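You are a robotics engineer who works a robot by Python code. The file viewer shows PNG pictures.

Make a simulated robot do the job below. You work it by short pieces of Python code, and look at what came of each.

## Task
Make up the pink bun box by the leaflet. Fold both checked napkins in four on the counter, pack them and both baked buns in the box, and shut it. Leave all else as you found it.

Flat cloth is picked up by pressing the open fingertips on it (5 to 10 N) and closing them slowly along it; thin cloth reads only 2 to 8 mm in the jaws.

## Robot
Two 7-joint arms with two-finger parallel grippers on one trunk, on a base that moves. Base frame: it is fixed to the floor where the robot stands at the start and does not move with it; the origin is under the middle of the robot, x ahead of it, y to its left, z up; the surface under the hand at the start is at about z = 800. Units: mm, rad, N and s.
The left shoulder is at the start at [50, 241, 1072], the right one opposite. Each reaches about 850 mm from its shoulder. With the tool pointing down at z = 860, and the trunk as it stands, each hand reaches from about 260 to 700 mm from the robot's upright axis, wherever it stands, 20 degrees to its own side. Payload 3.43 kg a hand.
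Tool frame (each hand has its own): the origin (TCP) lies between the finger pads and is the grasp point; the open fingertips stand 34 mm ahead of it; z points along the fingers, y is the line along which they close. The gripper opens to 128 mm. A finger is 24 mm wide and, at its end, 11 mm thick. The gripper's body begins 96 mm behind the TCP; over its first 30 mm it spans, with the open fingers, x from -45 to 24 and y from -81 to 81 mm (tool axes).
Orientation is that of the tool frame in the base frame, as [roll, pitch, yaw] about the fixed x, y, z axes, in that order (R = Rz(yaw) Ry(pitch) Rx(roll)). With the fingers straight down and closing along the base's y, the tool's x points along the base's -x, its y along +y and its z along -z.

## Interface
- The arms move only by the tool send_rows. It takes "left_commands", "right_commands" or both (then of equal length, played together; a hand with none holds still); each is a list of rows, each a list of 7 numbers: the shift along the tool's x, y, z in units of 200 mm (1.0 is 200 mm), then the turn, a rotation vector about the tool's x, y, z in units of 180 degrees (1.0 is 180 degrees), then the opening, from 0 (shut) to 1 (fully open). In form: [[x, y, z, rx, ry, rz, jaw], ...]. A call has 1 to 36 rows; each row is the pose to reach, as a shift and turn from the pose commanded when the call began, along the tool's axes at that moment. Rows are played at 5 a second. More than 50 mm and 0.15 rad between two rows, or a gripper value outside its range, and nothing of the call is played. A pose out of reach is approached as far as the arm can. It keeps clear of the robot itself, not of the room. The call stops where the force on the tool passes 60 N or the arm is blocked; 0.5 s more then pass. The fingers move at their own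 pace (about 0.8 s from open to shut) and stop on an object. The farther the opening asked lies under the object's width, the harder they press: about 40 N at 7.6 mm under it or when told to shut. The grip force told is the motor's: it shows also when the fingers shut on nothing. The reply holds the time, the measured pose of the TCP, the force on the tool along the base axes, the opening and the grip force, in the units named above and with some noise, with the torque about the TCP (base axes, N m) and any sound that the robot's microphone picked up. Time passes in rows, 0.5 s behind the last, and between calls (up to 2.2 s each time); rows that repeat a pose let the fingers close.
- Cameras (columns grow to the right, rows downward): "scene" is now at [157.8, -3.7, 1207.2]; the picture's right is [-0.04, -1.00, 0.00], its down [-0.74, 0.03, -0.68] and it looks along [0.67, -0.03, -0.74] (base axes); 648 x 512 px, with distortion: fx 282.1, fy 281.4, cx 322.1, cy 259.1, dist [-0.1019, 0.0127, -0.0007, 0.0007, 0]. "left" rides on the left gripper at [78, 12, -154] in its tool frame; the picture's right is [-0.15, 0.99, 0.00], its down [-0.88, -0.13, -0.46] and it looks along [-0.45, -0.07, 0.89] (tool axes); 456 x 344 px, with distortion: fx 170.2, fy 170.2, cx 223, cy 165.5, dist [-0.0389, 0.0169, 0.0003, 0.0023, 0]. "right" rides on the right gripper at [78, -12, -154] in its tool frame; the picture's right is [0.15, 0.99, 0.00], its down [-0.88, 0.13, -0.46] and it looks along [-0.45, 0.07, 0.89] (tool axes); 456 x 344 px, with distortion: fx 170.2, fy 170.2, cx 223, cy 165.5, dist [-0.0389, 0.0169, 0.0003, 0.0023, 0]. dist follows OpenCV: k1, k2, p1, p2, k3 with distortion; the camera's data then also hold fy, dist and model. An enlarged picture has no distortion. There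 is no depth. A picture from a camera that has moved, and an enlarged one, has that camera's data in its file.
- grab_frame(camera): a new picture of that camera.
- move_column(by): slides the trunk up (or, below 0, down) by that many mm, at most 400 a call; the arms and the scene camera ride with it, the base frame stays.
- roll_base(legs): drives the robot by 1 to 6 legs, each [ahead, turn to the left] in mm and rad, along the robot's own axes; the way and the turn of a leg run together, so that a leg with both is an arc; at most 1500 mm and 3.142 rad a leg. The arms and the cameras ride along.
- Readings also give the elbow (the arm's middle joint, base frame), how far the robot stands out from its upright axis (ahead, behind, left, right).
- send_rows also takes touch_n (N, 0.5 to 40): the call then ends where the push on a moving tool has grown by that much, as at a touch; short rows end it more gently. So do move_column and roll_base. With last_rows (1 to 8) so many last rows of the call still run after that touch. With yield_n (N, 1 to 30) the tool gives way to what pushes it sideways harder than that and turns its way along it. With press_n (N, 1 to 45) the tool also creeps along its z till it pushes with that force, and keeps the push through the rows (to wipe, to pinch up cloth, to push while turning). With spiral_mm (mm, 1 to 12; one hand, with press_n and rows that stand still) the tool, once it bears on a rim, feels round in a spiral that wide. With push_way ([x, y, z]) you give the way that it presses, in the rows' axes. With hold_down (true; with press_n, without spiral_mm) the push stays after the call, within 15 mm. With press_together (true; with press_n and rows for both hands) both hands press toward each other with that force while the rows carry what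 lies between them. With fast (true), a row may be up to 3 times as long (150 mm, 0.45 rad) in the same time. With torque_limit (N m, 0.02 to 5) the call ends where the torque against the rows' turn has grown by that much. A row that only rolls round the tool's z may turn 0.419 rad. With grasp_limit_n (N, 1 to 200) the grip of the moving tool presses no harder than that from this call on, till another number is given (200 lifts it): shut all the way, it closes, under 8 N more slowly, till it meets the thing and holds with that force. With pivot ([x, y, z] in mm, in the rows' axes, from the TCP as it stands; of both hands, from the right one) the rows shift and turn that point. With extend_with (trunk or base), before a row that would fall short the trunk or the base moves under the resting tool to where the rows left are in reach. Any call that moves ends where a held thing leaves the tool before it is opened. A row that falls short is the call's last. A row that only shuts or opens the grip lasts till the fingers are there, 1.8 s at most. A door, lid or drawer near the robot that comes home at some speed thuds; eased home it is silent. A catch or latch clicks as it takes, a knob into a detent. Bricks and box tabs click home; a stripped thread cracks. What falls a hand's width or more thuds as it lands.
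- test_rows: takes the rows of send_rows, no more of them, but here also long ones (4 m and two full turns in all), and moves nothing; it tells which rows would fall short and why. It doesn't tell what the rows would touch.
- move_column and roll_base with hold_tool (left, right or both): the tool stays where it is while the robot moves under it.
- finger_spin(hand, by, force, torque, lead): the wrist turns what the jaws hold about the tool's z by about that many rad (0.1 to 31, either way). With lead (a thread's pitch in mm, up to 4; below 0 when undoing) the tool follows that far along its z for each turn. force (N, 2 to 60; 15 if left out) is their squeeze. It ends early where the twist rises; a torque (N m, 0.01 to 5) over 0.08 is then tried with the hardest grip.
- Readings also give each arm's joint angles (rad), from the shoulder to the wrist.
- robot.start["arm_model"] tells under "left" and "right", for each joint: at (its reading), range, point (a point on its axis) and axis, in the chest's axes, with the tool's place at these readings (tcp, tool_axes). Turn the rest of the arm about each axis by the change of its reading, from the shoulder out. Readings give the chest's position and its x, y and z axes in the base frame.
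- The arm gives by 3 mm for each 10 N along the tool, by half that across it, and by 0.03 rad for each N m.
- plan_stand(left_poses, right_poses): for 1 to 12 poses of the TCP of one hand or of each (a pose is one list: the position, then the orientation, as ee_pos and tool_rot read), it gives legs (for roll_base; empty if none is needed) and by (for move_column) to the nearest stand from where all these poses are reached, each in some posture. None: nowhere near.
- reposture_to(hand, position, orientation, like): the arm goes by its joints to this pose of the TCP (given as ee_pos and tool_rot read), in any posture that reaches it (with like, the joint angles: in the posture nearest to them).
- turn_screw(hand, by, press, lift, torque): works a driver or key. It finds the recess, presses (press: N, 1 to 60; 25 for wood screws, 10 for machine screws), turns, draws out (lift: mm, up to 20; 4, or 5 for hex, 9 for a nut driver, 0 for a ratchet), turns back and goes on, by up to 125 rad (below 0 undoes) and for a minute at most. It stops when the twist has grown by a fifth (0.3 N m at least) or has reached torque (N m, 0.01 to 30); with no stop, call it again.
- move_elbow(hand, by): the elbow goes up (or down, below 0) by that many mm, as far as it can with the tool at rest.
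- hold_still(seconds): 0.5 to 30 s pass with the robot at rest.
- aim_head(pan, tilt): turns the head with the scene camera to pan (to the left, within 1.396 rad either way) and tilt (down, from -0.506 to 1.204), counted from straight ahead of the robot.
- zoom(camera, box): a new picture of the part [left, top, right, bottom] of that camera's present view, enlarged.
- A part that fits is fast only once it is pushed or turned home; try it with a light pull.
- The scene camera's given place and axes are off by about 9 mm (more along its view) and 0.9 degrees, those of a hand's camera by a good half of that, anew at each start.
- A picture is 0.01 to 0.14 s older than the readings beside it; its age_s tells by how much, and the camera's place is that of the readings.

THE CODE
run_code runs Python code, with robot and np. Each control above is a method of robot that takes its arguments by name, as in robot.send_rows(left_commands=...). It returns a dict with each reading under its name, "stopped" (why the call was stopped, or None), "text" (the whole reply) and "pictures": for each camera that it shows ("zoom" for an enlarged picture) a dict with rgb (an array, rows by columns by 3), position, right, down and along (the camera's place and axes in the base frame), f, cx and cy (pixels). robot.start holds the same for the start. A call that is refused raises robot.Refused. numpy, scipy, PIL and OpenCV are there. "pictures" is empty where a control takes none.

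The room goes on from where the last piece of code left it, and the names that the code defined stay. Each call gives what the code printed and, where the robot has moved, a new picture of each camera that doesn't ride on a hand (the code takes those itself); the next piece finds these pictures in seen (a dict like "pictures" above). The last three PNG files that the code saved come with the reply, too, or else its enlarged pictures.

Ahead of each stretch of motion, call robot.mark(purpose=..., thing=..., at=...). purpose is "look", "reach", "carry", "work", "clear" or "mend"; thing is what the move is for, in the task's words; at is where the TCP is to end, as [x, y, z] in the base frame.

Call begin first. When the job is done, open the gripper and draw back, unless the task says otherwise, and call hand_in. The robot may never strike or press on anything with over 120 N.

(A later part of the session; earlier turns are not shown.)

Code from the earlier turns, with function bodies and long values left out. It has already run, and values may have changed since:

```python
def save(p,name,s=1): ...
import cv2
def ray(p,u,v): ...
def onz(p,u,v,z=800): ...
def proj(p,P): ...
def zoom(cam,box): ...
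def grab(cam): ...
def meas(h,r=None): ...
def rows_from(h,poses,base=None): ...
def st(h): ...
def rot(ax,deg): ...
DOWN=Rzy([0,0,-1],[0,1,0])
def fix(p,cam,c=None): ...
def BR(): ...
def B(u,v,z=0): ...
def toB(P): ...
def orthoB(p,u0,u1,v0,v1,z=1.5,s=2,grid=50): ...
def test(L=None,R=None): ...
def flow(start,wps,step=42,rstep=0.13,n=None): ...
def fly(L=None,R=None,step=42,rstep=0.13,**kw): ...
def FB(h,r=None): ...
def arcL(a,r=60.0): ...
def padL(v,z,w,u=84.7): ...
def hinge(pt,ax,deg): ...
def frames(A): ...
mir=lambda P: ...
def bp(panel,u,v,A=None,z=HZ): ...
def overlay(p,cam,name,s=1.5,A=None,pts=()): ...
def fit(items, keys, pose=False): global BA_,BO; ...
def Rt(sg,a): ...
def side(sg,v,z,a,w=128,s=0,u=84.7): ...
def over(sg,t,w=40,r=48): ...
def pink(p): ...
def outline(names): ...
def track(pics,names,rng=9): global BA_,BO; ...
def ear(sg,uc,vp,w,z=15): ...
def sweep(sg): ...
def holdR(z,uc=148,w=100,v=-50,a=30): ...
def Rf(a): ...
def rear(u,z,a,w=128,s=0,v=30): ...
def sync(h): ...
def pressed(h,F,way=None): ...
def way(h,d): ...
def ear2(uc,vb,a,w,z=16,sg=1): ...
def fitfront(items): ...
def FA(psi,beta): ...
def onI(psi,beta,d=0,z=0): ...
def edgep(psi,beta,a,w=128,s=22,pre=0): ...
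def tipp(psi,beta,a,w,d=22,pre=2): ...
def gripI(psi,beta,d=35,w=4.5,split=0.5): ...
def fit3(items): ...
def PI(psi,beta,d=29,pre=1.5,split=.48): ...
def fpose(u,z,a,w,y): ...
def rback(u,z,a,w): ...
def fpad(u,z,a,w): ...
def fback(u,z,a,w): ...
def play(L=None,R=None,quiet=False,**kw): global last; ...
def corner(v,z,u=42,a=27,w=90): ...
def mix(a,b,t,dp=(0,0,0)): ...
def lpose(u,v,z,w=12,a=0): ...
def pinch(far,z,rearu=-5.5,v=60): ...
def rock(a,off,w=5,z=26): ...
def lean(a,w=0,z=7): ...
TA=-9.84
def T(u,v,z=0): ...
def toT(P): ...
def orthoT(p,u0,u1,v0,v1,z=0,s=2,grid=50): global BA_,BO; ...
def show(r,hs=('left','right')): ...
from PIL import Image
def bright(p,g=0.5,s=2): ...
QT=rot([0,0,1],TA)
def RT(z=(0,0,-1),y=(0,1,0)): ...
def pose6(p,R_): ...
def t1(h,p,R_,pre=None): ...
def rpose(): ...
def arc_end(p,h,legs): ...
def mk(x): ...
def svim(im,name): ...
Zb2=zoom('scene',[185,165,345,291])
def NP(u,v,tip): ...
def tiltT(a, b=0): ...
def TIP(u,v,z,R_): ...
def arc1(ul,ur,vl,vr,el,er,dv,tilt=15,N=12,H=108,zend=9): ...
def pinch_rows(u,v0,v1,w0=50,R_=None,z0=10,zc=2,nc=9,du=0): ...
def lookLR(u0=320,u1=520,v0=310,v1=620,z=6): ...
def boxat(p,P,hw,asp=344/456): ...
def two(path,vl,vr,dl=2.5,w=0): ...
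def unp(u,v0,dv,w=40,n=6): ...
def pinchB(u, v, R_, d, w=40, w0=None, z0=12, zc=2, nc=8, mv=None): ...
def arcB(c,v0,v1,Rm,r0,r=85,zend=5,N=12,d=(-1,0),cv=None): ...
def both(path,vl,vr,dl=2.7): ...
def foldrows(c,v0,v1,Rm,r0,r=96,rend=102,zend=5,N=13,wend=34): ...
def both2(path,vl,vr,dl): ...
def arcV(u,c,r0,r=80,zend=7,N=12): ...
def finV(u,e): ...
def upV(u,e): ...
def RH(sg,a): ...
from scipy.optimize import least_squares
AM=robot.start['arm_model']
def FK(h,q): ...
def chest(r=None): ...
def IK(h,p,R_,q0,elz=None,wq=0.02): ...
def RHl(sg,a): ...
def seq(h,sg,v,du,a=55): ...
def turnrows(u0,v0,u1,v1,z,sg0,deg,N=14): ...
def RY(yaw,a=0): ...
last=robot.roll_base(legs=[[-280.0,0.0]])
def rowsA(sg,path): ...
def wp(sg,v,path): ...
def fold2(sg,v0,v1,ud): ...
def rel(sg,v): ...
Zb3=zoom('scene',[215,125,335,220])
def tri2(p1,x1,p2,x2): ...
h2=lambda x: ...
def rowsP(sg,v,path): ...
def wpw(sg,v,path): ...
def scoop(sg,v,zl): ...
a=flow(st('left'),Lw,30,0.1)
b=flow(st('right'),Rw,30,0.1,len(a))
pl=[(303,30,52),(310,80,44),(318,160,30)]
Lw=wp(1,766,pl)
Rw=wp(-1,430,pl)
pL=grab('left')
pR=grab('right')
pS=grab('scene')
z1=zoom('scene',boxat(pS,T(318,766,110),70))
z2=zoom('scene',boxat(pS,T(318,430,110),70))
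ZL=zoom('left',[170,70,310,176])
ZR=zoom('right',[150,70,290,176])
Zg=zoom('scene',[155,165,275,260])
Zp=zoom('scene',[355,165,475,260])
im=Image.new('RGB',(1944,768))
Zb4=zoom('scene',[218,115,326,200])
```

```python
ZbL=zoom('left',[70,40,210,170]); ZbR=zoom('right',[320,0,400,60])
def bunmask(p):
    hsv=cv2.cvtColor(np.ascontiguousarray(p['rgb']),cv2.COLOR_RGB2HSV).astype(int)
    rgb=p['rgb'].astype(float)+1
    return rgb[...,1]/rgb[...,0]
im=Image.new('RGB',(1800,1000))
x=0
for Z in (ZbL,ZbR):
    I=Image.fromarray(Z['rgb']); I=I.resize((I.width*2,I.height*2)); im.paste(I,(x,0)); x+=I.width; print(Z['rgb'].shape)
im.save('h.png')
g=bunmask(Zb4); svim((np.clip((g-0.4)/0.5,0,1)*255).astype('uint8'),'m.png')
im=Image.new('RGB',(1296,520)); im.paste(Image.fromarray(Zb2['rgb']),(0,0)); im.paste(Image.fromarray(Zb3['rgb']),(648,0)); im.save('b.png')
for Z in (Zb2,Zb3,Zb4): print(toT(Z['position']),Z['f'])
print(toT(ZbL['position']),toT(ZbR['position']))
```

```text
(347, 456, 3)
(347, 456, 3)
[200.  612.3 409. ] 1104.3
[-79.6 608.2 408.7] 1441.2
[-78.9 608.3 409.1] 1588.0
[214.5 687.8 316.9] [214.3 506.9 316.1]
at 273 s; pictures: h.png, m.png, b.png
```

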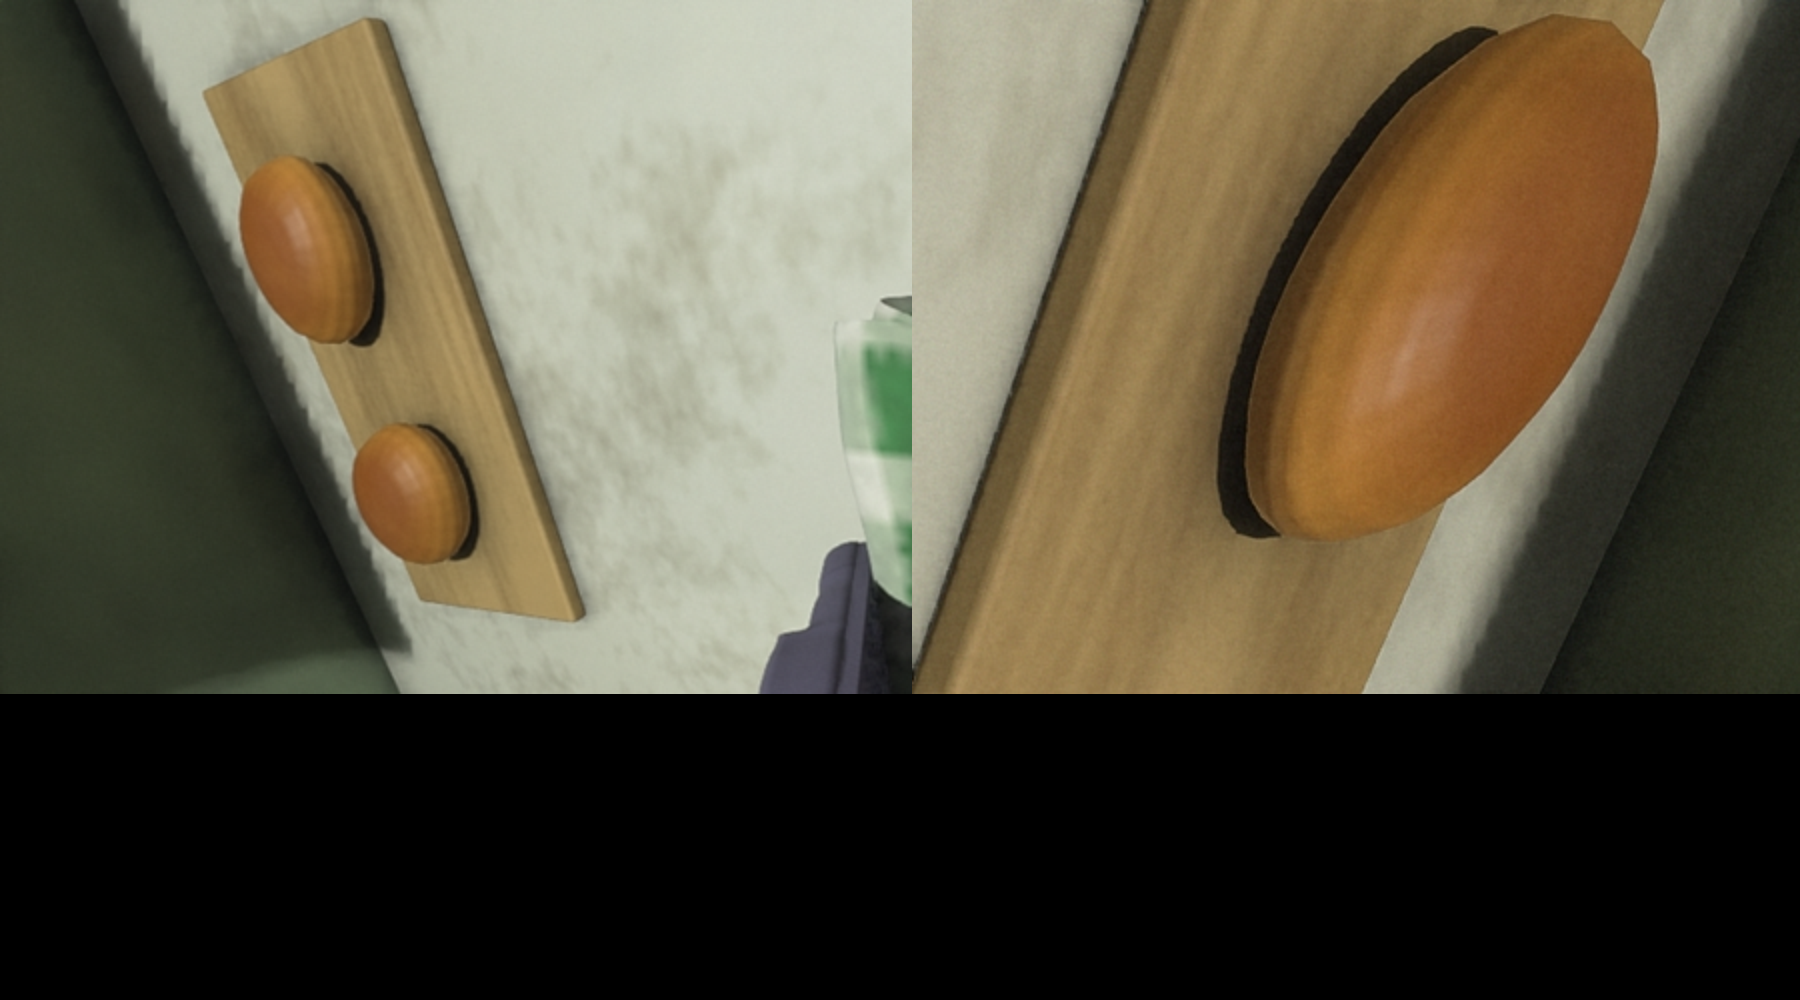

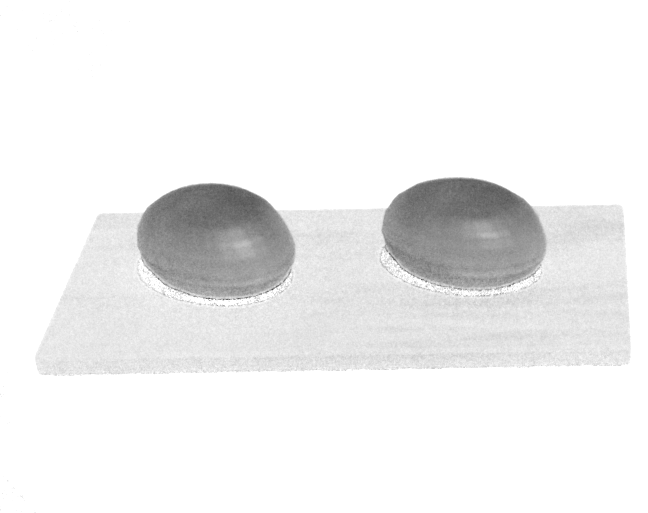

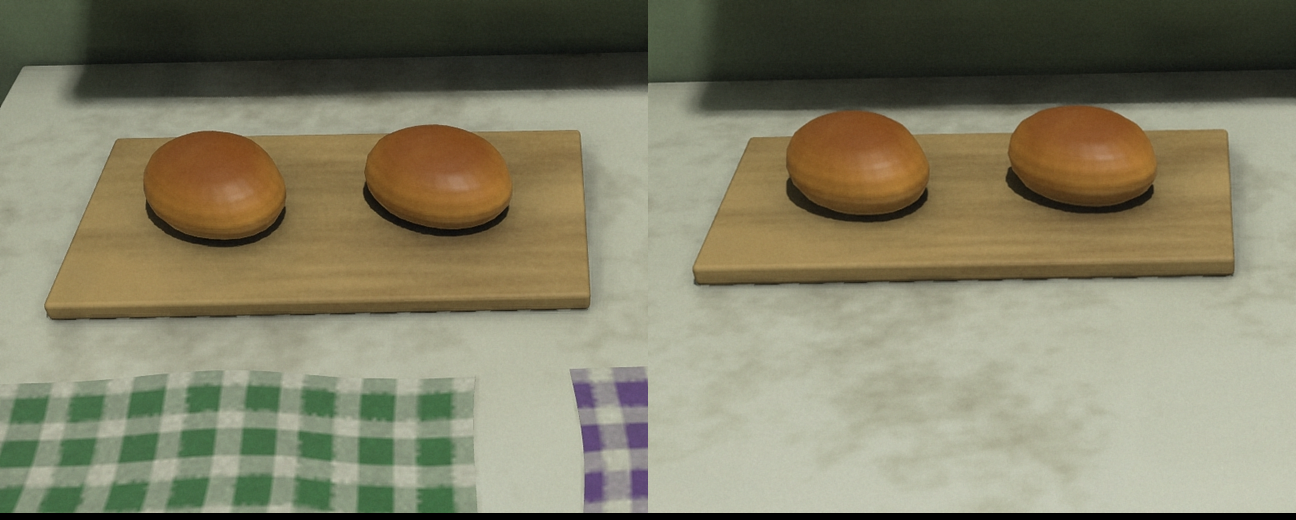

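```python
def bun_planes(Z,cam,c0,thr=0.745):
    q=fix(Z,cam); rgb=cv2.GaussianBlur(Z['rgb'].astype(np.float32),(0,0),0.8)+1
    m=((rgb[...,1]/rgb[...,0]<thr)&(rgb[...,0]>50)).astype('uint8')
    m=cv2.morphologyEx(m,cv2.MORPH_OPEN,np.ones((3,3)))
    n,lab=cv2.connectedComponents(m); x,y=proj(q,c0)[0]
    if not(0<x<m.shape[1] and 0<y<m.shape[0]): return []
    k=lab[int(y),int(x)]
    if k==0: return []
    ys,xs=np.nonzero(lab==k); P=np.c_[xs,ys].astype(float); out=[]
    for t in np.linspace(0,2*np.pi,36,endpoint=False):
        n2=np.array([np.cos(t),np.sin(t)]); i=np.argmax(P@n2); p=P[i]+0.3*n2
        o,r1=ray(q,*(p+5*np.array([-n2[1],n2[0]]))); o,r2=ray(q,*(p-5*np.array([-n2[1],n2[0]]))); o,r3=ray(q,*(p+5*n2))
        N=np.cross(r1,r2); N/=np.linalg.norm(N); N*=np.sign(N@r3)
        out.append((QT.T@N,toT(o)))
    return out
def supp(N,x):
    u,v,z,a,b,yaw,h1,h2=x; c,s=np.cos(yaw),np.sin(yaw)
    n1=N[0]*c+N[1]*s; n2=-N[0]*s+N[1]*c; h=h1 if N[2]>0 else h2
    return N@np.array([u,v,z])+np.sqrt((a*n1)**2+(b*n2)**2+(h*N[2])**2)
BUN={}
for nm,c0 in (('near',T(743,668,35)),('far',T(743,798,35))):
    PL=[bun_planes(Z,c,c0) for Z,c in((Zb2,'scene'),(Zb4,'scene'),(ZbL,'left'),(ZbR,'right'))]
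    PL=[p for p in PL if p]
    def f(x):
        e=[]
        for k,pl in enumerate(PL):
            d=x[8+3*k:11+3*k]; e+=[supp(N,x[:8])-N@(o+d) for N,o in pl]+list(d*0.8)
        return e
    s=least_squares(f,[*toT(c0),45,42,0.5,25,15]+[0]*(3*len(PL)),loss='soft_l1',f_scale=0.5)
    BUN[nm]=s.x[:8]; print(nm,len(PL),np.round(s.x[:8],2),'yaw',np.degrees(s.x[5]),'top',s.x[2]+s.x[6],'rms',np.sqrt(np.mean(s.fun**2)),s.x[8:])
q=fix(Zb4,'scene')
for px in [(76,750),(1259,730)]: 
    P=toT(onz(q,px[0]/2,px[1]/2,800)); print('board foot',P)
for px,uu in [((72,712),None),((1262,694),None)]:
    for z in (12,14,16): print(z,toT(onz(q,px[0]/2,px[1]/2,800+z)))
```

```text
near 4 [743.5 664.8  25.8  45.7  35.4   1.1  27.4  22.1] yaw 62.56755980459836 top 53.259521479038526 rms 0.4717617593929574 [ 0.6 -0.4  0.  -0.5  0.6 -0.7 -0.8 -1.3  1.4  0.7  0.6 -0.1]
far 3 [744.6 797.4  23.2  46.2  36.8   4.   27.3  20.1] yaw 227.4027821451878 top 50.515811313142216 rms 0.4637322265052936 [ 1.3 -0.2  0.1 -0.2  1.2 -1.  -0.4 -0.4  0.8]
board foot [657.4 878.2   0. ]
board foot [654.3 578.7   0. ]
12 [654.8 875.3  12. ]
14 [651.2 874.   14. ]
16 [647.6 872.7  16. ]
12 [650.7 578.1  12. ]
14 [647.2 578.2  14. ]
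16 [643.6 578.3  16. ]
at 273 s; pictures: none, as the robot has not moved
```

```python
for h in ('left','right'):
    print(h,np.round(AM[h]['range'],2).tolist())
print(np.round(AM['left']['point']),np.round(AM['left']['axis'],2),AM['left']['at'],AM['left']['tcp'])
def cpose(P,R_,stn,dz=0):
    # base-frame pose -> chest frame for a robot standing at T(stn[0],stn[1]) with heading TA+stn[2]
    Q=rot([0,0,1],TA+(stn[2] if len(stn)>2 else 0)); o=T(stn[0],stn[1],274+dz)+Q@np.array([-2,0,0])
    return Q.T@(np.array(P)-o),Q.T@R_
def feas(h,P,R_,stn,q0=None,dz=0,elz=None):
    p,Rc=cpose(P,R_,stn,dz); q0=np.array(last[h+'_joint angles']) if q0 is None else q0
    q,e,ea,pts=IK(h,p,Rc,q0,elz); return q,e,ea,pts
def BH(sg,a): return BR()@rot([0,1,0],-a)@rot([0,0,1],90*sg)@DOWN
def BT(u,v,z,R_): return B(u,v,z)-34*R_[:,2]
for stn in ((60,135),(90,135)):
  for h,sg in(('left',1),('right',-1)):
    q=None
    for u,z,a_ in((-40,130,10),(0,120,0),(50,85,-10),(90,45,-15),(128,10,-15),(128,10,-25),(128,10,-35)):
        R_=BH(sg,a_); q,e,ea,pts=feas(h,BT(u,65*sg,z,R_),R_,stn,q)
        print(stn,h,u,z,a_,'err %.1f %.3f'%(e,ea),np.round(q,2),np.round(pts[3]))
```

```text
left [[-1.15, 2.97], [-0.4, 2.57], [-2.57, 2.57], [0.03, 2.51], [-2.86, 2.86], [-2.01, 2.01], [-3.0, 3.0]]
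right [[-1.15, 2.97], [-0.4, 2.57], [-2.57, 2.57], [0.03, 2.51], [-2.86, 2.86], [-2.01, 2.01], [-3.0, 3.0]]
[[ 50. 177.   0.]
 [ 50. 241.   0.]
 [122. 292.  29.]
 [298. 396. 105.]
 [307. 300. 128.]
 [289.  99. 155.]
 [289.  99. 100.]] [[ 0.  -1.   0. ]
 [-0.4  0.   0.9]
 [-0.8 -0.6 -0.3]
 [ 0.5 -0.2 -0.9]
 [ 0.1  1.  -0.1]
 [ 1.  -0.1  0. ]
 [-0.   0.   1. ]] [1.95686, 0.58311, -1.37567, 2.17869, -1.06901, 1.70571, -1.47794] [288.7, 99.0, -80.9]
(60, 135) left -40 130 10 err 0.0 0.000 [ 2.4  0.3 -1.8  2.1 -1.1  1.2  0.1] [266. 315. 210.]
(60, 135) left 0 120 0 err 0.0 0.000 [ 2.2  0.3 -1.9  1.9 -1.   1.3 -0.1] [296. 319. 173.]
(60, 135) left 50 85 -10 err 0.0 0.000 [ 2.   0.3 -1.9  1.6 -1.   1.4 -0.4] [328. 302. 125.]
(60, 135) left 90 45 -15 err 0.0 0.000 [ 1.9  0.2 -1.9  1.3 -1.   1.5 -0.6] [347. 277.  85.]
(60, 135) left 128 10 -15 err 0.0 0.000 [ 1.8  0.1 -2.   1.1 -1.   1.5 -0.7] [355. 253.  56.]
(60, 135) left 128 10 -25 err 0.0 0.000 [ 1.7 -0.  -1.9  0.7 -0.9  1.7 -0.8] [359. 213.  24.]
(60, 135) left 128 10 -35 err 8.2 0.019 [ 1.6 -0.3 -2.3  0.1 -0.6  2.  -1.1] [343. 139. -20.]
(60, 135) right -40 130 10 err 0.0 0.000 [ 2.3  0.6 -1.8  2.3 -1.1  1.3 -0. ] [ 247. -395.  184.]
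(60, 135) right 0 120 0 err 0.0 0.000 [ 2.2  0.6 -1.9  2.  -1.1  1.4 -0.2] [ 275. -387.  157.]
(60, 135) right 50 85 -10 err 0.0 0.000 [ 2.   0.5 -1.9  1.7 -1.   1.5 -0.5] [ 311. -360.  120.]
(60, 135) right 90 45 -15 err 0.0 0.000 [ 1.9  0.3 -1.9  1.4 -1.   1.5 -0.6] [ 335. -331.   85.]
(60, 135) right 128 10 -15 err 0.0 0.000 [ 1.8  0.3 -2.   1.2 -1.1  1.5 -0.8] [ 348. -306.   59.]
(60, 135) right 128 10 -25 err 0.0 0.000 [ 1.7  0.1 -1.9  0.9 -1.   1.7 -0.9] [ 358. -267.   32.]
(60, 135) right 128 10 -35 err 0.0 0.000 [ 1.6 -0.1 -2.   0.3 -0.9  2.  -1.2] [ 356. -188.  -11.]
(90, 135) left -40 130 10 err 0.0 0.000 [ 2.4  0.3 -1.8  2.2 -1.   1.2  0.2] [257. 311. 221.]
(90, 135) left 0 120 0 err 0.0 0.000 [ 2.2  0.3 -1.8  2.  -1.   1.3 -0. ] [289. 321. 183.]
(90, 135) left 50 85 -10 err 0.0 0.000 [ 2.   0.3 -1.9  1.7 -1.   1.4 -0.3] [322. 310. 134.]
(90, 135) left 90 45 -15 err 0.0 0.000 [ 1.9  0.2 -1.9  1.4 -1.   1.4 -0.5] [342. 290.  95.]
(90, 135) left 128 10 -15 err 0.0 0.000 [ 1.8  0.2 -2.   1.3 -1.   1.4 -0.6] [352. 271.  67.]
(90, 135) left 128 10 -25 err 0.0 0.000 [ 1.7  0.1 -1.9  1.  -0.9  1.6 -0.7] [358. 244.  39.]
(90, 135) left 128 10 -35 err 0.0 0.000 [ 1.6 -0.1 -1.9  0.6 -0.9  1.9 -0.9] [357. 197.   3.]
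(90, 135) right -40 130 10 err 0.0 0.000 [ 2.4  0.6 -1.8  2.4 -1.1  1.3  0.1] [ 238. -394.  194.]
(90, 135) right 0 120 0 err 0.0 0.000 [ 2.2  0.6 -1.9  2.1 -1.   1.4 -0.2] [ 267. -391.  165.]
(90, 135) right 50 85 -10 err 0.0 0.000 [ 2.1  0.5 -1.9  1.8 -1.   1.4 -0.4] [ 303. -369.  127.]
(90, 135) right 90 45 -15 err 0.0 0.000 [ 1.9  0.4 -1.9  1.6 -1.   1.5 -0.6] [ 328. -345.   93.]
(90, 135) right 128 10 -15 err 0.0 0.000 [ 1.8  0.3 -2.   1.4 -1.1  1.5 -0.7] [ 342. -324.   68.]
(90, 135) right 128 10 -25 err 0.0 0.000 [ 1.7  0.2 -2.   1.1 -0.9  1.6 -0.8] [ 353. -294.   44.]
(90, 135) right 128 10 -35 err 0.0 0.000 [ 1.6  0.1 -2.   0.8 -0.9  1.9 -0.9] [ 360. -252.   14.]
at 273 s; pictures: none, as the robot has not moved
```

```python
# hanging length from the scene zooms (bottom edge assumed in the vertical plane under the tips)
def onu(q,x,y,u):
    o,r=ray(q,x,y); o=toT(o); r=QT.T@r; return o+r*(u-o[0])/r[0]
qg=fix(Zg,'scene'); qp=fix(Zp,'scene')
for x,y in [(358,662),(600,638),(880,570),(255,455),(785,225)]: print('green',onu(qg,x/1.5,y/1.5,315))
for x,y in [(1146,583),(1350,582),(1590,590),(1132,345),(1712,235)]: print('purple',onu(qp,(x-972)/1.5,y/1.5,315))
p0,h0=rpose(); print(toT([*p0,800]),np.degrees(h0)-TA)
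Lw=wp(1,790,[(230,205,22)])+wp(1,815,[(100,205,10)])
Rw=wp(-1,450,[(230,205,22)])+wp(-1,485,[(85,205,10)])
a=flow(st('left'),Lw,36,0.1); b=flow(st('right'),Rw,36,0.1,len(a))
r=robot.test_rows(left_commands=rows_from('left',a),right_commands=rows_from('right',b)); print(r['text'])
from scipy.optimize import fsolve
tgt=T(80,135)[:2]
def legs_of(x): 
    th,L=x; t2=np.radians(TA)-(h0-th)
    return [[130*th,-th],[L,0.0],[90*t2,t2]]
x=fsolve(lambda x: arc_end(p0,h0,legs_of(x))[0]-tgt,[1.2,300]); LEGS=[[float(a),float(b)] for a,b in legs_of(x)]; print(LEGS)
```

```text
green [315.  838.4  47.8]
green [315.  776.4  53.8]
green [315.  703.5  74. ]
green [315.  839.5 113.9]
green [315.  707.9 171.1]
purple [315.  489.8  62.4]
purple [315.  439.3  60.9]
purple [315.  378.6  56.1]
purple [315.  502.7 133.5]
purple [315.  381.9 158.4]
[-235.5  612.3    0. ] 0.7872668369329929
every row is in reach
[[165.5848352727142, -1.2737295020978014], [340.8882839665719, 0.0], [113.39901933314034, 1.2599891037015594]]
at 273 s; pictures: scene
```

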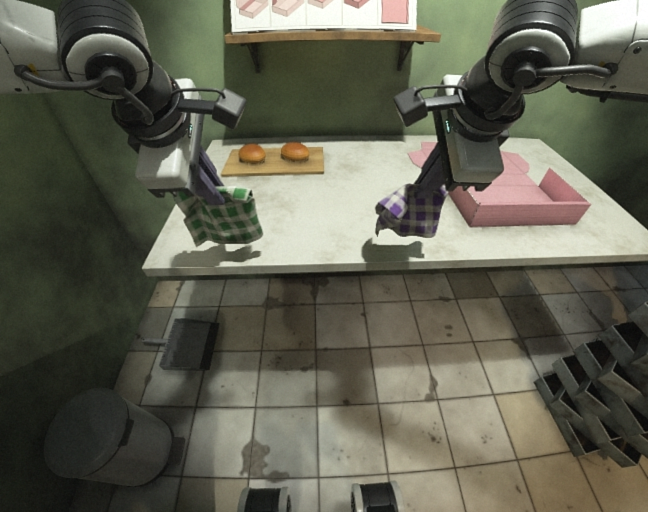

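```python
Lw=wp(1,790,[(230,200,22)])+wp(1,815,[(115,195,12)])
Rw=wp(-1,435,[(230,200,22)])+wp(-1,445,[(100,195,12)])
robot.mark(purpose='carry',thing='both folded napkins',at=[float(x) for x in Lw[-1][0]])
r=fly(Lw,Rw,36,0.1)
ok=(not r['stopped']) and r['left_finger_force']>30 and r['right_finger_force']>30 and r['left_width']>2 and r['right_width']>1.5
if ok:
    robot.mark(purpose='carry',thing='both folded napkins, to the pink box',at=[float(x) for x in T(425,335,228)])
    last=robot.roll_base(legs=LEGS); show(last); sync('left'); sync('right')
    p0,h0=rpose(); print(toT([*p0,800]),np.degrees(h0)-TA)
```

```text
t 275.5 stopped: None
  left [ 246.2  784.7 1028.5] [-168.1    0.1 -100.1] F [3.3, 0.5, -3.0] T [-0.01, 0.46, 0.08] w 11.0 g 40.0 q [2.51, 0.91, -1.91, 2.2, -1.07, 1.53, -0.39] el [120.0, 1082.0, 1236.0]
  right [ 167.5  421.8 1027.8] [168.    0.2  80.2] F [2.7, -1.0, 1.3] T [0.21, 0.41, -0.1] w 3.1 g 38.8 q [2.47, 0.83, -1.81, 2.24, -1.04, 1.53, -0.22] el [-10.0, 160.0, 1245.0]
  > left joints allow a turn about the tool's z of: [2.618, -3.491]
  > right joints allow a turn about the tool's z of: [3.491, -2.967]
t 284.0 stopped: None
  left [ 476.2  260.2 1028.6] [-168.1    0.1 -100.3] F [1.9, 2.4, -0.2] T [-0.43, 0.4, -0.14] w 9.7 g 35.5 q [2.5, 0.91, -1.91, 2.2, -1.07, 1.53, -0.38] el [355.0, 560.0, 1236.0]
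  right [ 392.8 -101.2 1027.7] [167.8   0.1  79.5] F [2.0, -0.8, 0.6] T [0.11, 0.56, -0.09] w 3.1 g 37.8 q [2.48, 0.83, -1.82, 2.24, -1.04, 1.52, -0.23] el [209.0, -360.0, 1247.0]
[ 77.9 138.5   0. ] -0.014874076250158907
at 284 s; pictures: scene
```

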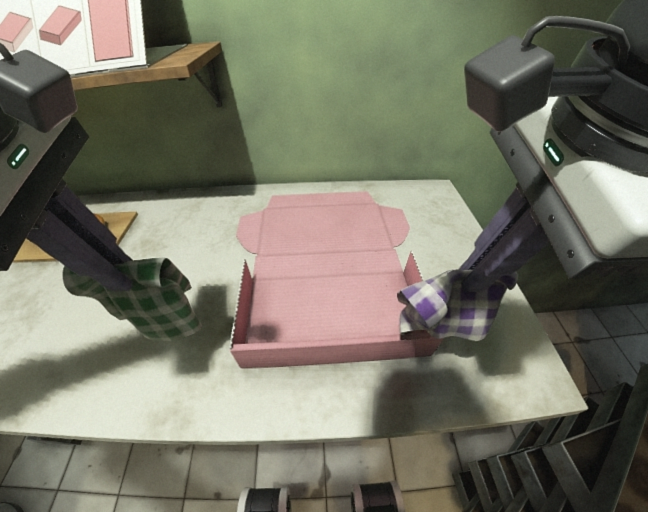

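```python
pS=grab('scene');pL=grab('left');pR=grab('right')
Zs=zoom('scene',[200,170,480,391])
overlay(Zs,'scene','o.png',2)
im=Image.new('RGB',(1824,688)); im.paste(bright(pL,0.8,2),(0,0)); im.paste(bright(pR,0.7,2),(912,0)); im.save('h.png')
Zg=zoom('scene',[50,225,210,351]); Zp=zoom('scene',[380,240,530,358])
im=Image.new('RGB',(1944,768)); im.paste(bright(Zg,0.6,1).resize((972,768)),(0,0)); im.paste(bright(Zp,0.6,1).resize((972,768)),(972,0)); im.save('z.png')
print(toB(meas('left')[0]+34*meas('left')[1][:,2]),toB(meas('right')[0]+34*meas('right')[1][:,2]))
```

```text
[ 23.  237.8 195.3] [  -4.9 -132.2  194.5]
at 285 s; pictures: o.png, h.png, z.png
```

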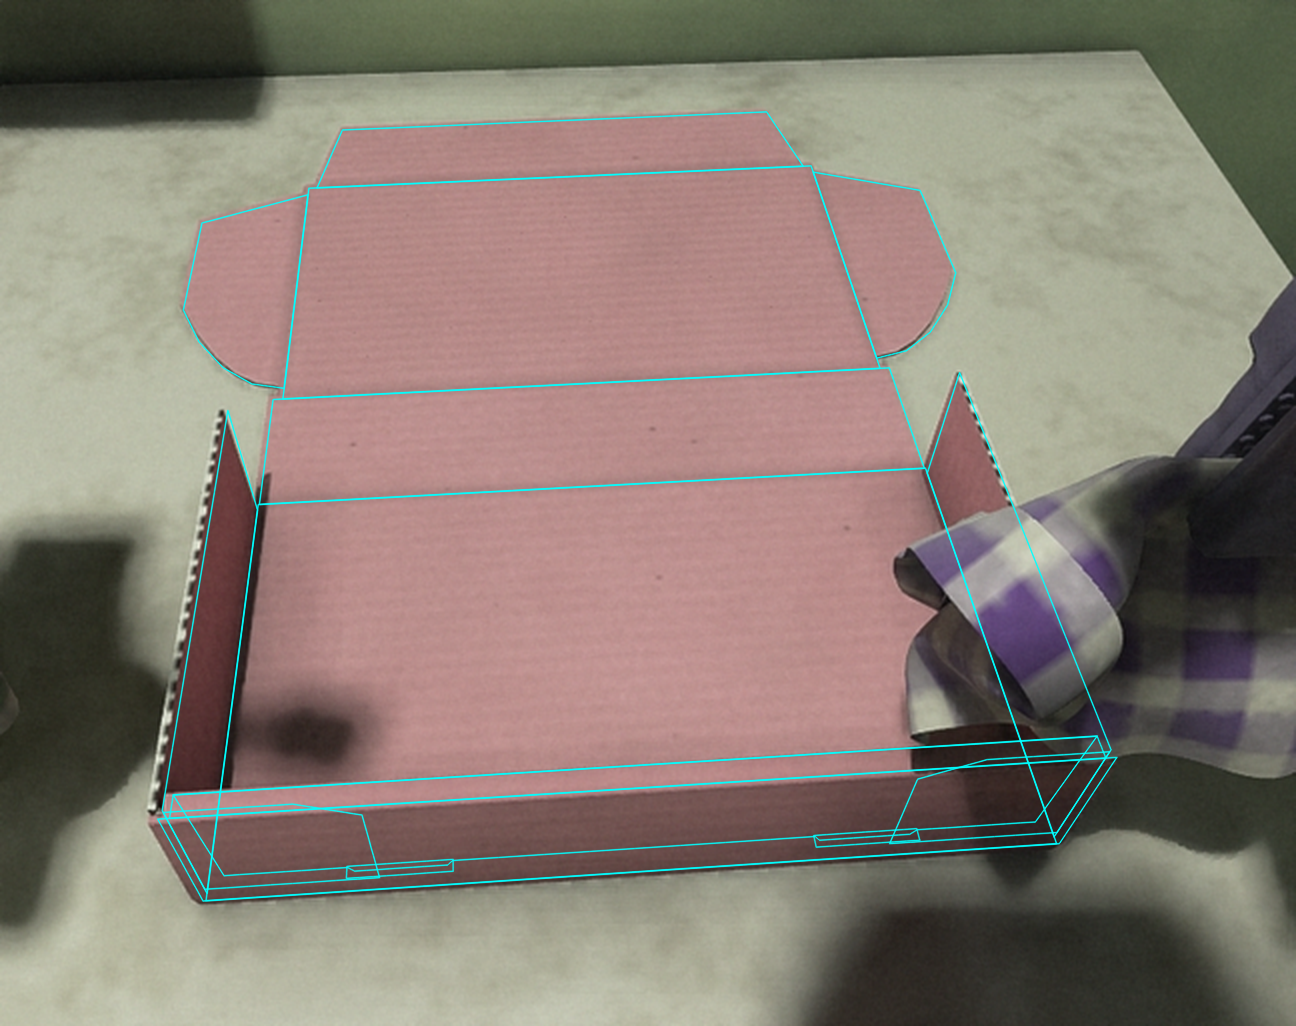

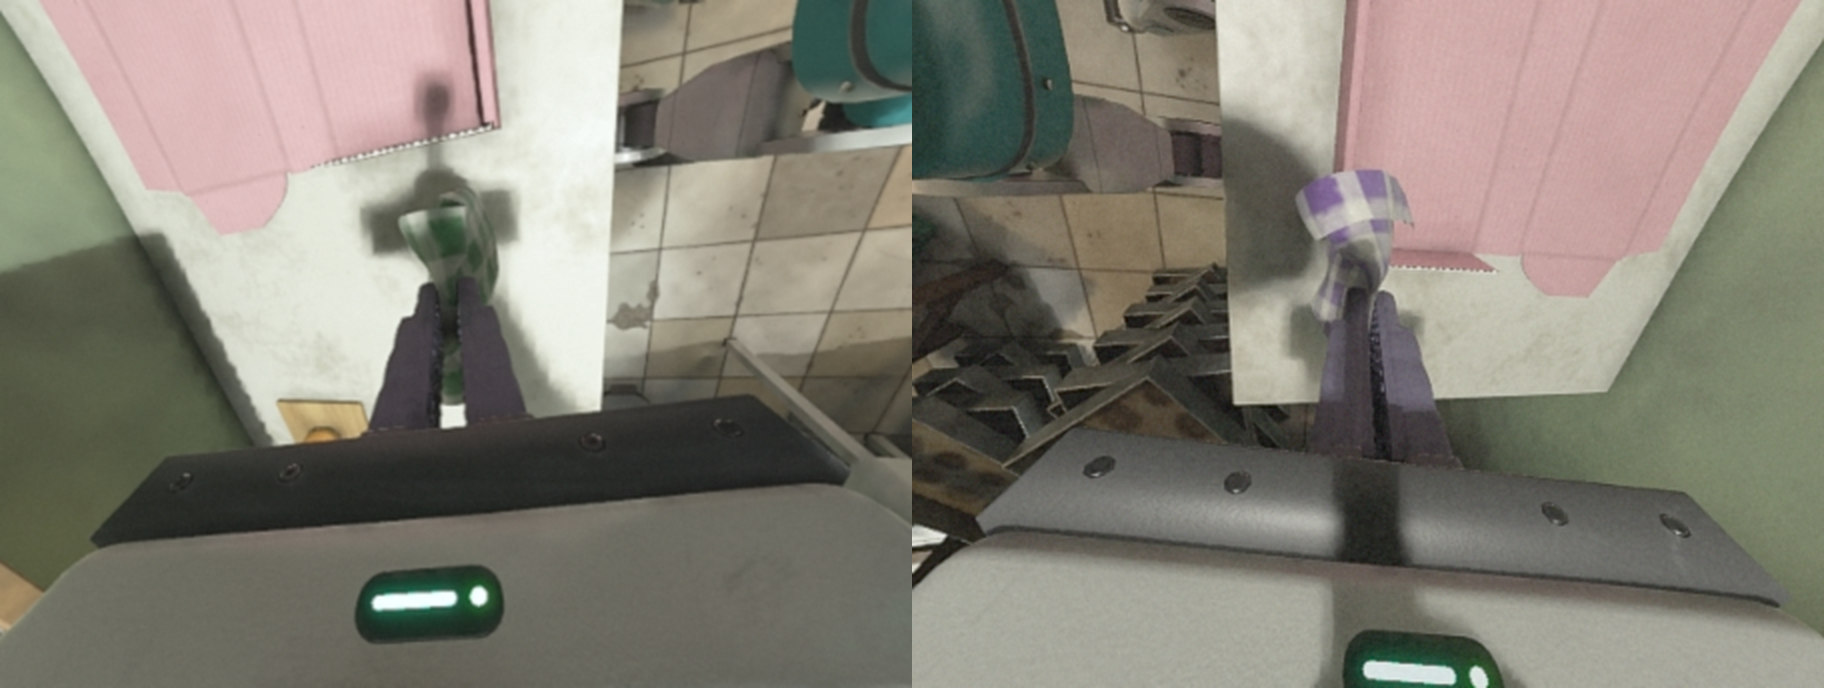

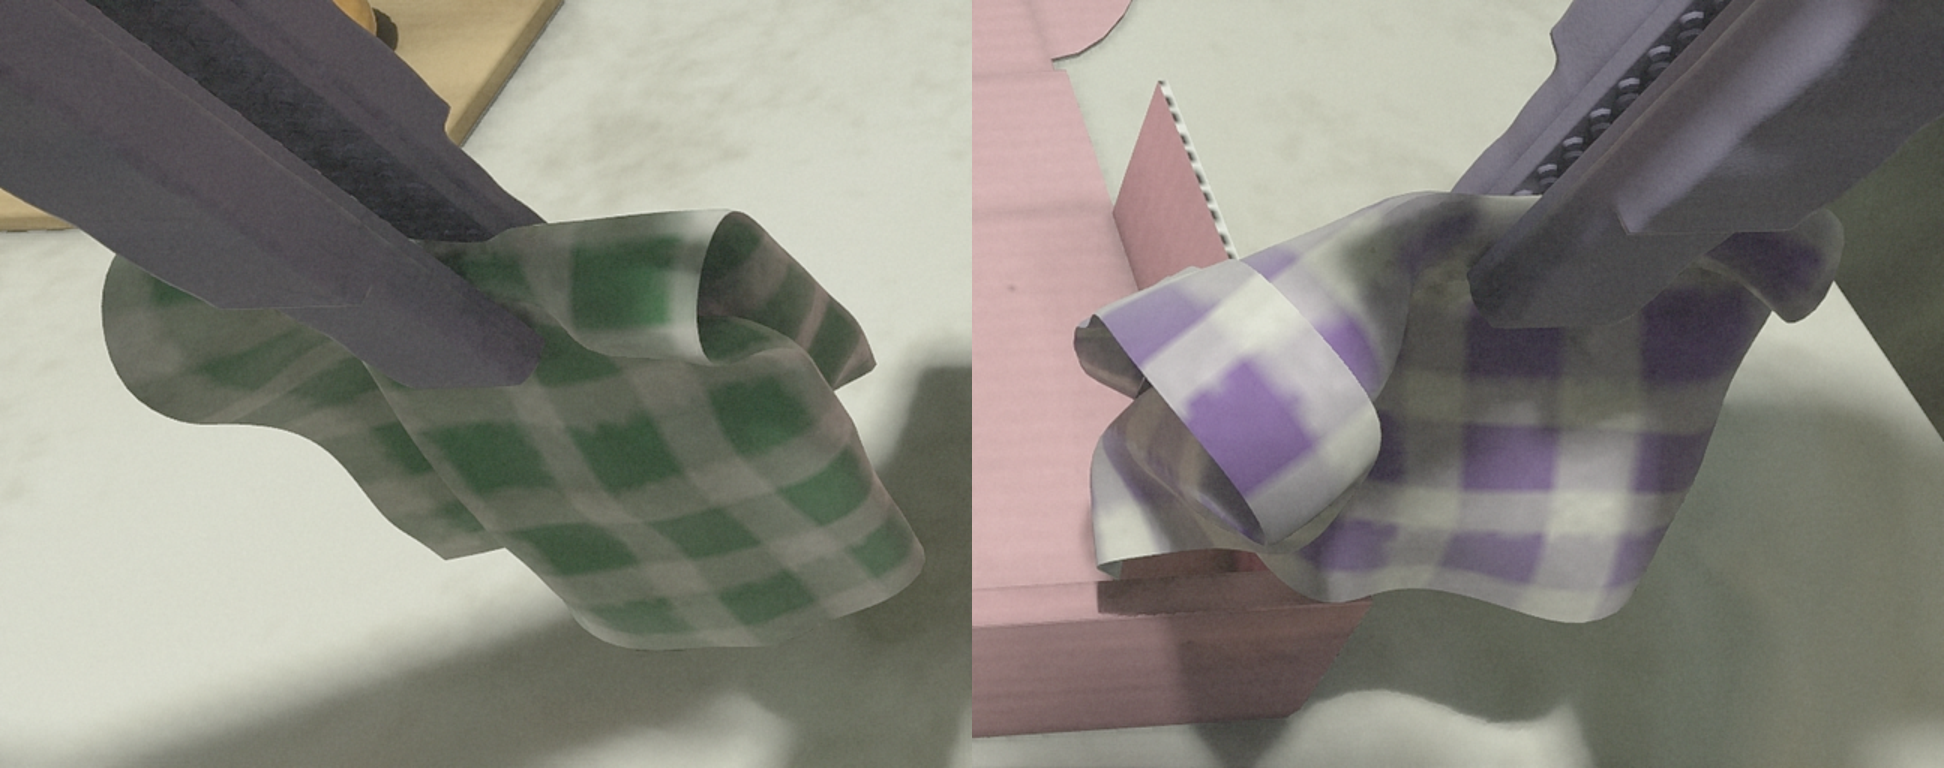

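```python
def bw(sg,path): return [(BT(u,v,z,BH(sg,a_)),BH(sg,a_),w) for u,v,z,w,a_ in path]
v=-76
Rw=bw(-1,[(-42,-92,160,0,6),(-35,v,137,0,0),(0,v,134,0,-8),(45,v,116,0,-18),(75,v,84,0,-24),(100,v,47,0,-27),(126,v,15,0,-28)])
b=flow(st('right'),Rw,19,0.07); print(len(b))
r=robot.test_rows(right_commands=rows_from('right',b)); print(r['text'])
if 'every row is in reach' in r['text']:
    robot.mark(purpose='carry',thing='purple napkin into the box',at=[float(x) for x in Rw[-1][0]])
    r=play(None,b)
    pS=grab('scene');pR=grab('right');pL=grab('left')
    Zs=zoom('scene',[290,230,470,372]); save(Zs,'z.png',2)
    im=Image.new('RGB',(1824,688)); im.paste(bright(pL,0.8,2),(0,0)); im.paste(bright(pR,0.7,2),(912,0)); im.save('h.png')
```

```text
18
every row is in reach
t 289.4 stopped: None
  right [553.1 -68.2 846.2] [-152.    -0.2   81.5] F [-0.3, 1.2, 4.5] T [-0.16, 0.09, 0.17] w 3.1 g 37.6 q [1.73, 0.2, -1.99, 0.98, -0.91, 1.73, -0.9] el [400.0, -219.0, 1115.0]
  > right joints allow a turn about the tool's z of: [4.014, -2.094]
at 290 s; pictures: scene, z.png, h.png
```

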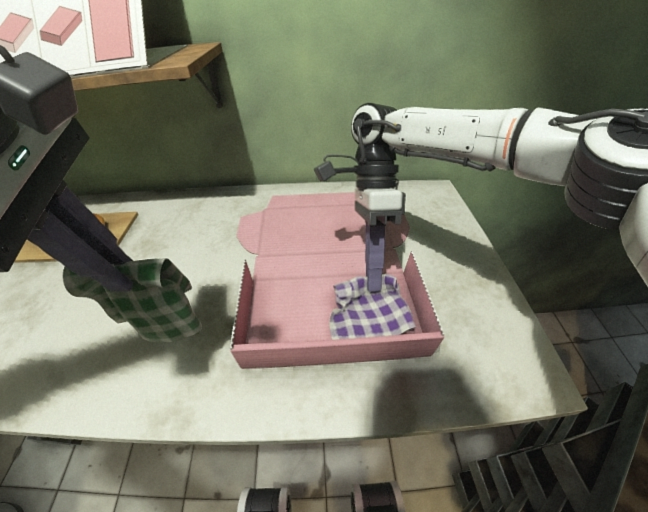

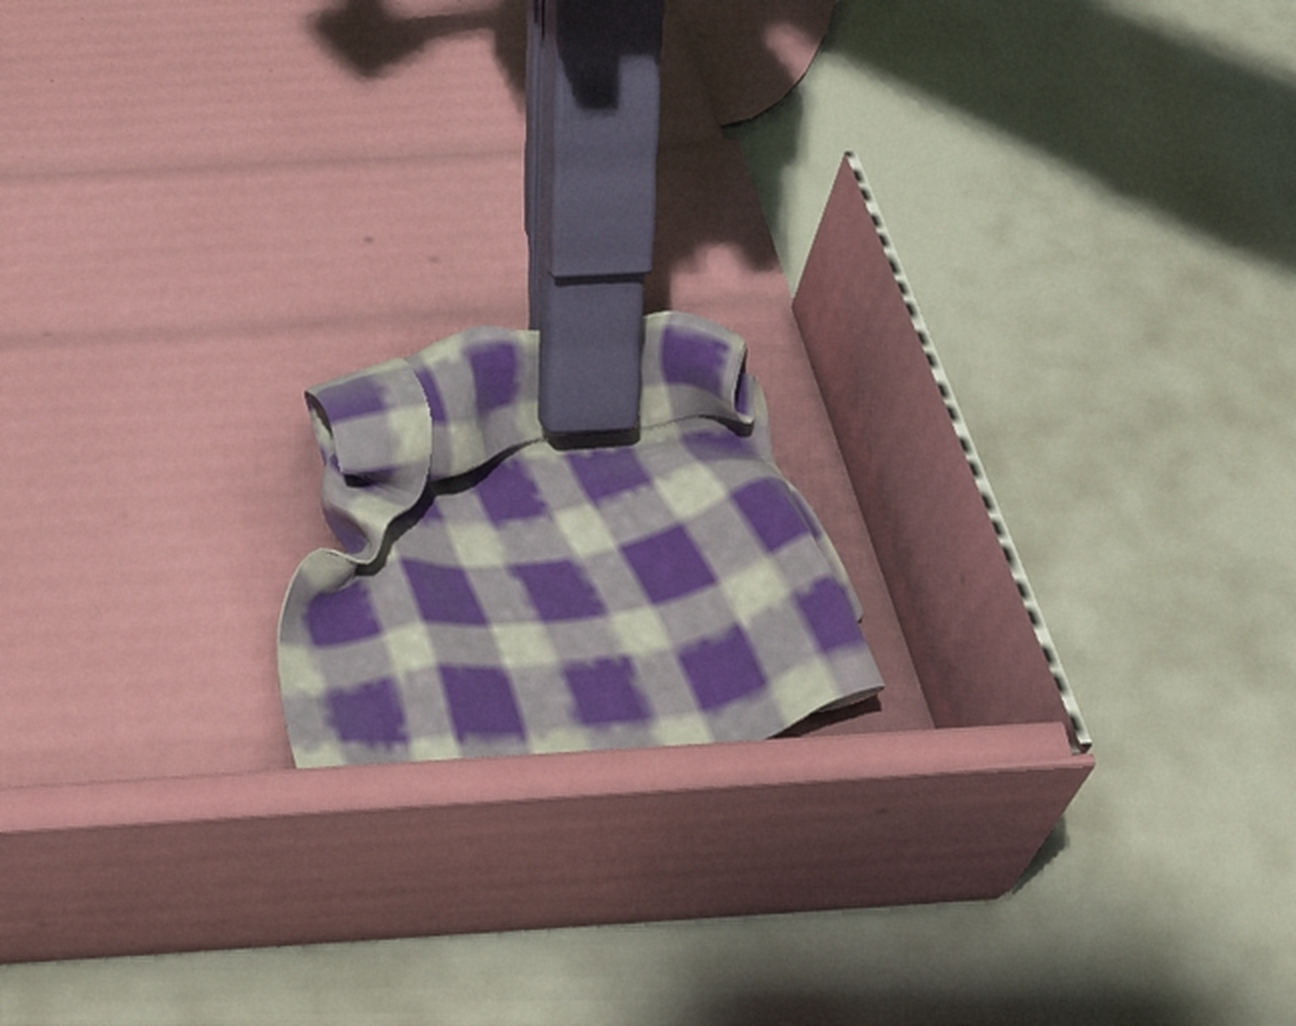

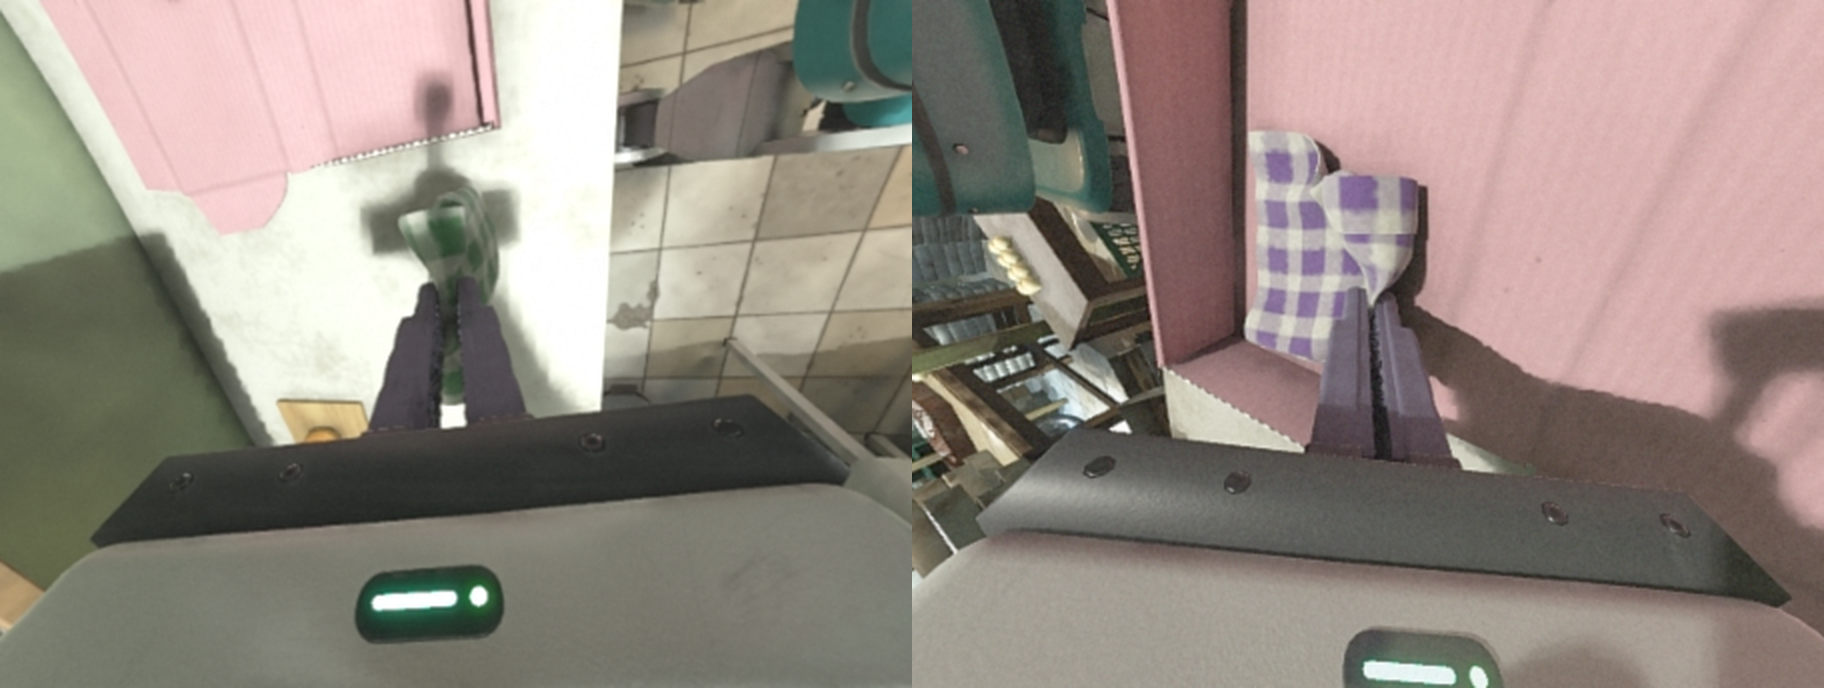

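```python
a=orthoB(fix(pR,'right'),-10,190,-160,40,z=8,s=4,grid=25); b=orthoB(fix(Zs,'scene'),-10,190,-160,40,z=8,s=4,grid=25)
svim(np.hstack([a,b]),'o.png')
Zr=zoom('right',[150,50,290,190]); svim(bright(Zr,0.8,2),'h.png')
```

```text
at 290 s; pictures: o.png, h.png
```

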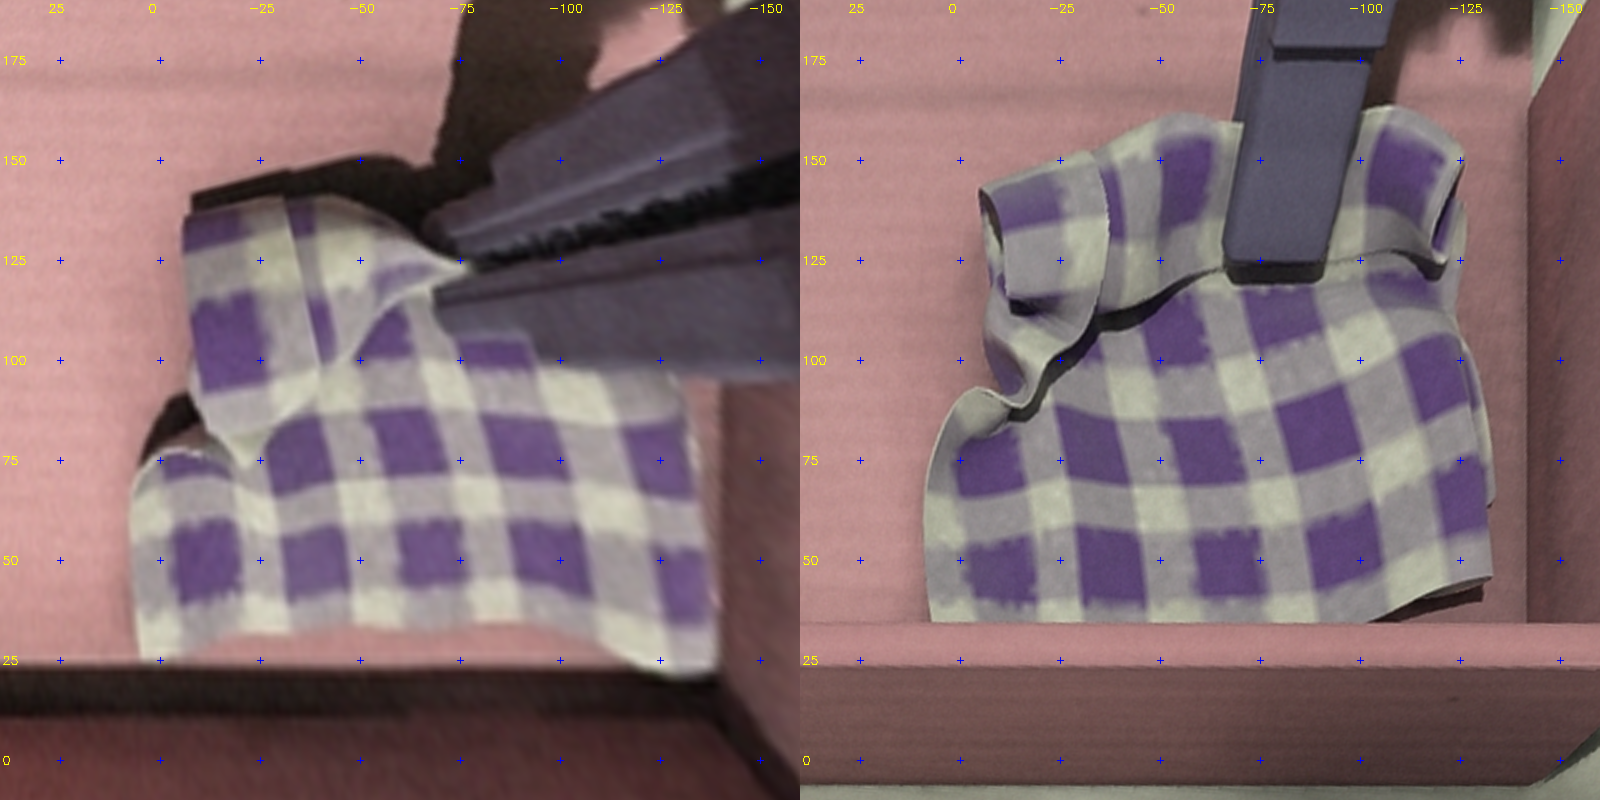

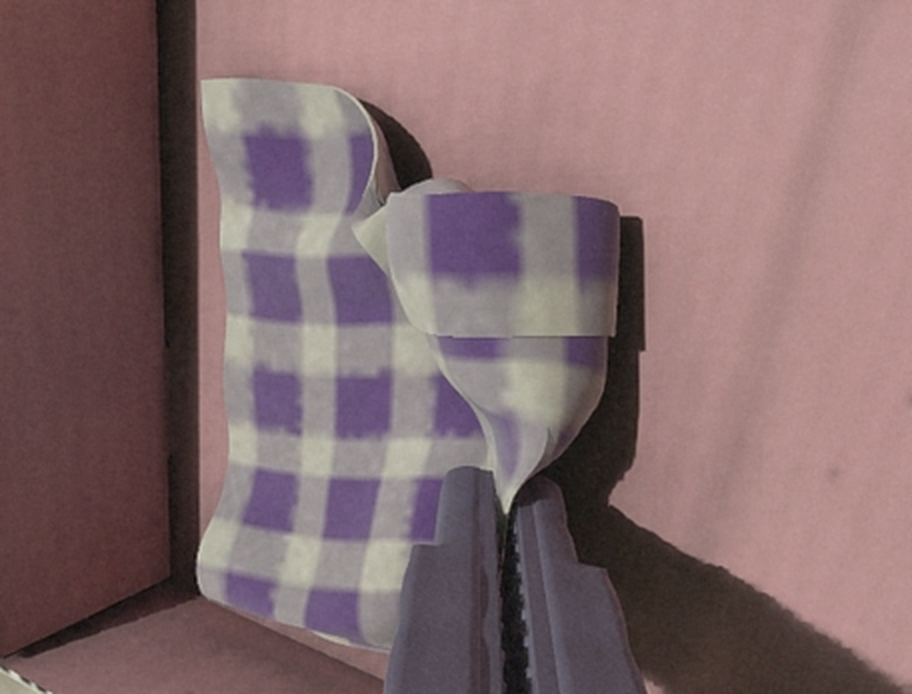

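```python
v=-76
rows=bw(-1,[(128,v,16,22,-28),(128,v,16,22,-28)])
rows+=flow(rows[-1],bw(-1,[(138,v,24,40,-27),(156,v-3,50,44,-20),(165,v-25,95,44,-8)]),20,0.07)
robot.mark(purpose='clear',thing='purple napkin',at=[float(x) for x in rows[-1][0]])
r=play(None,rows)
pS=grab('scene');pR=grab('right')
Zs=zoom('scene',[290,230,470,372]); save(Zs,'z.png',2)
a=orthoB(fix(pR,'right'),-10,190,-160,40,z=12,s=4,grid=25); b=orthoB(fix(Zs,'scene'),-10,190,-160,40,z=12,s=4,grid=25)
svim(np.hstack([a,b]),'o.png')
```

```text
t 291.8 stopped: None
  right [576.9 -97.2 929. ] [-172.2    0.    81.6] F [1.5, 0.7, -1.1] T [-0.07, 0.48, -0.19] w 42.5 g 0.0 q [2.0, 0.38, -1.99, 1.3, -1.02, 1.55, -0.79] el [358.0, -266.0, 1189.0]
  > right joints allow a turn about the tool's z of: [4.014, -2.269]
at 292 s; pictures: scene, z.png, o.png
```

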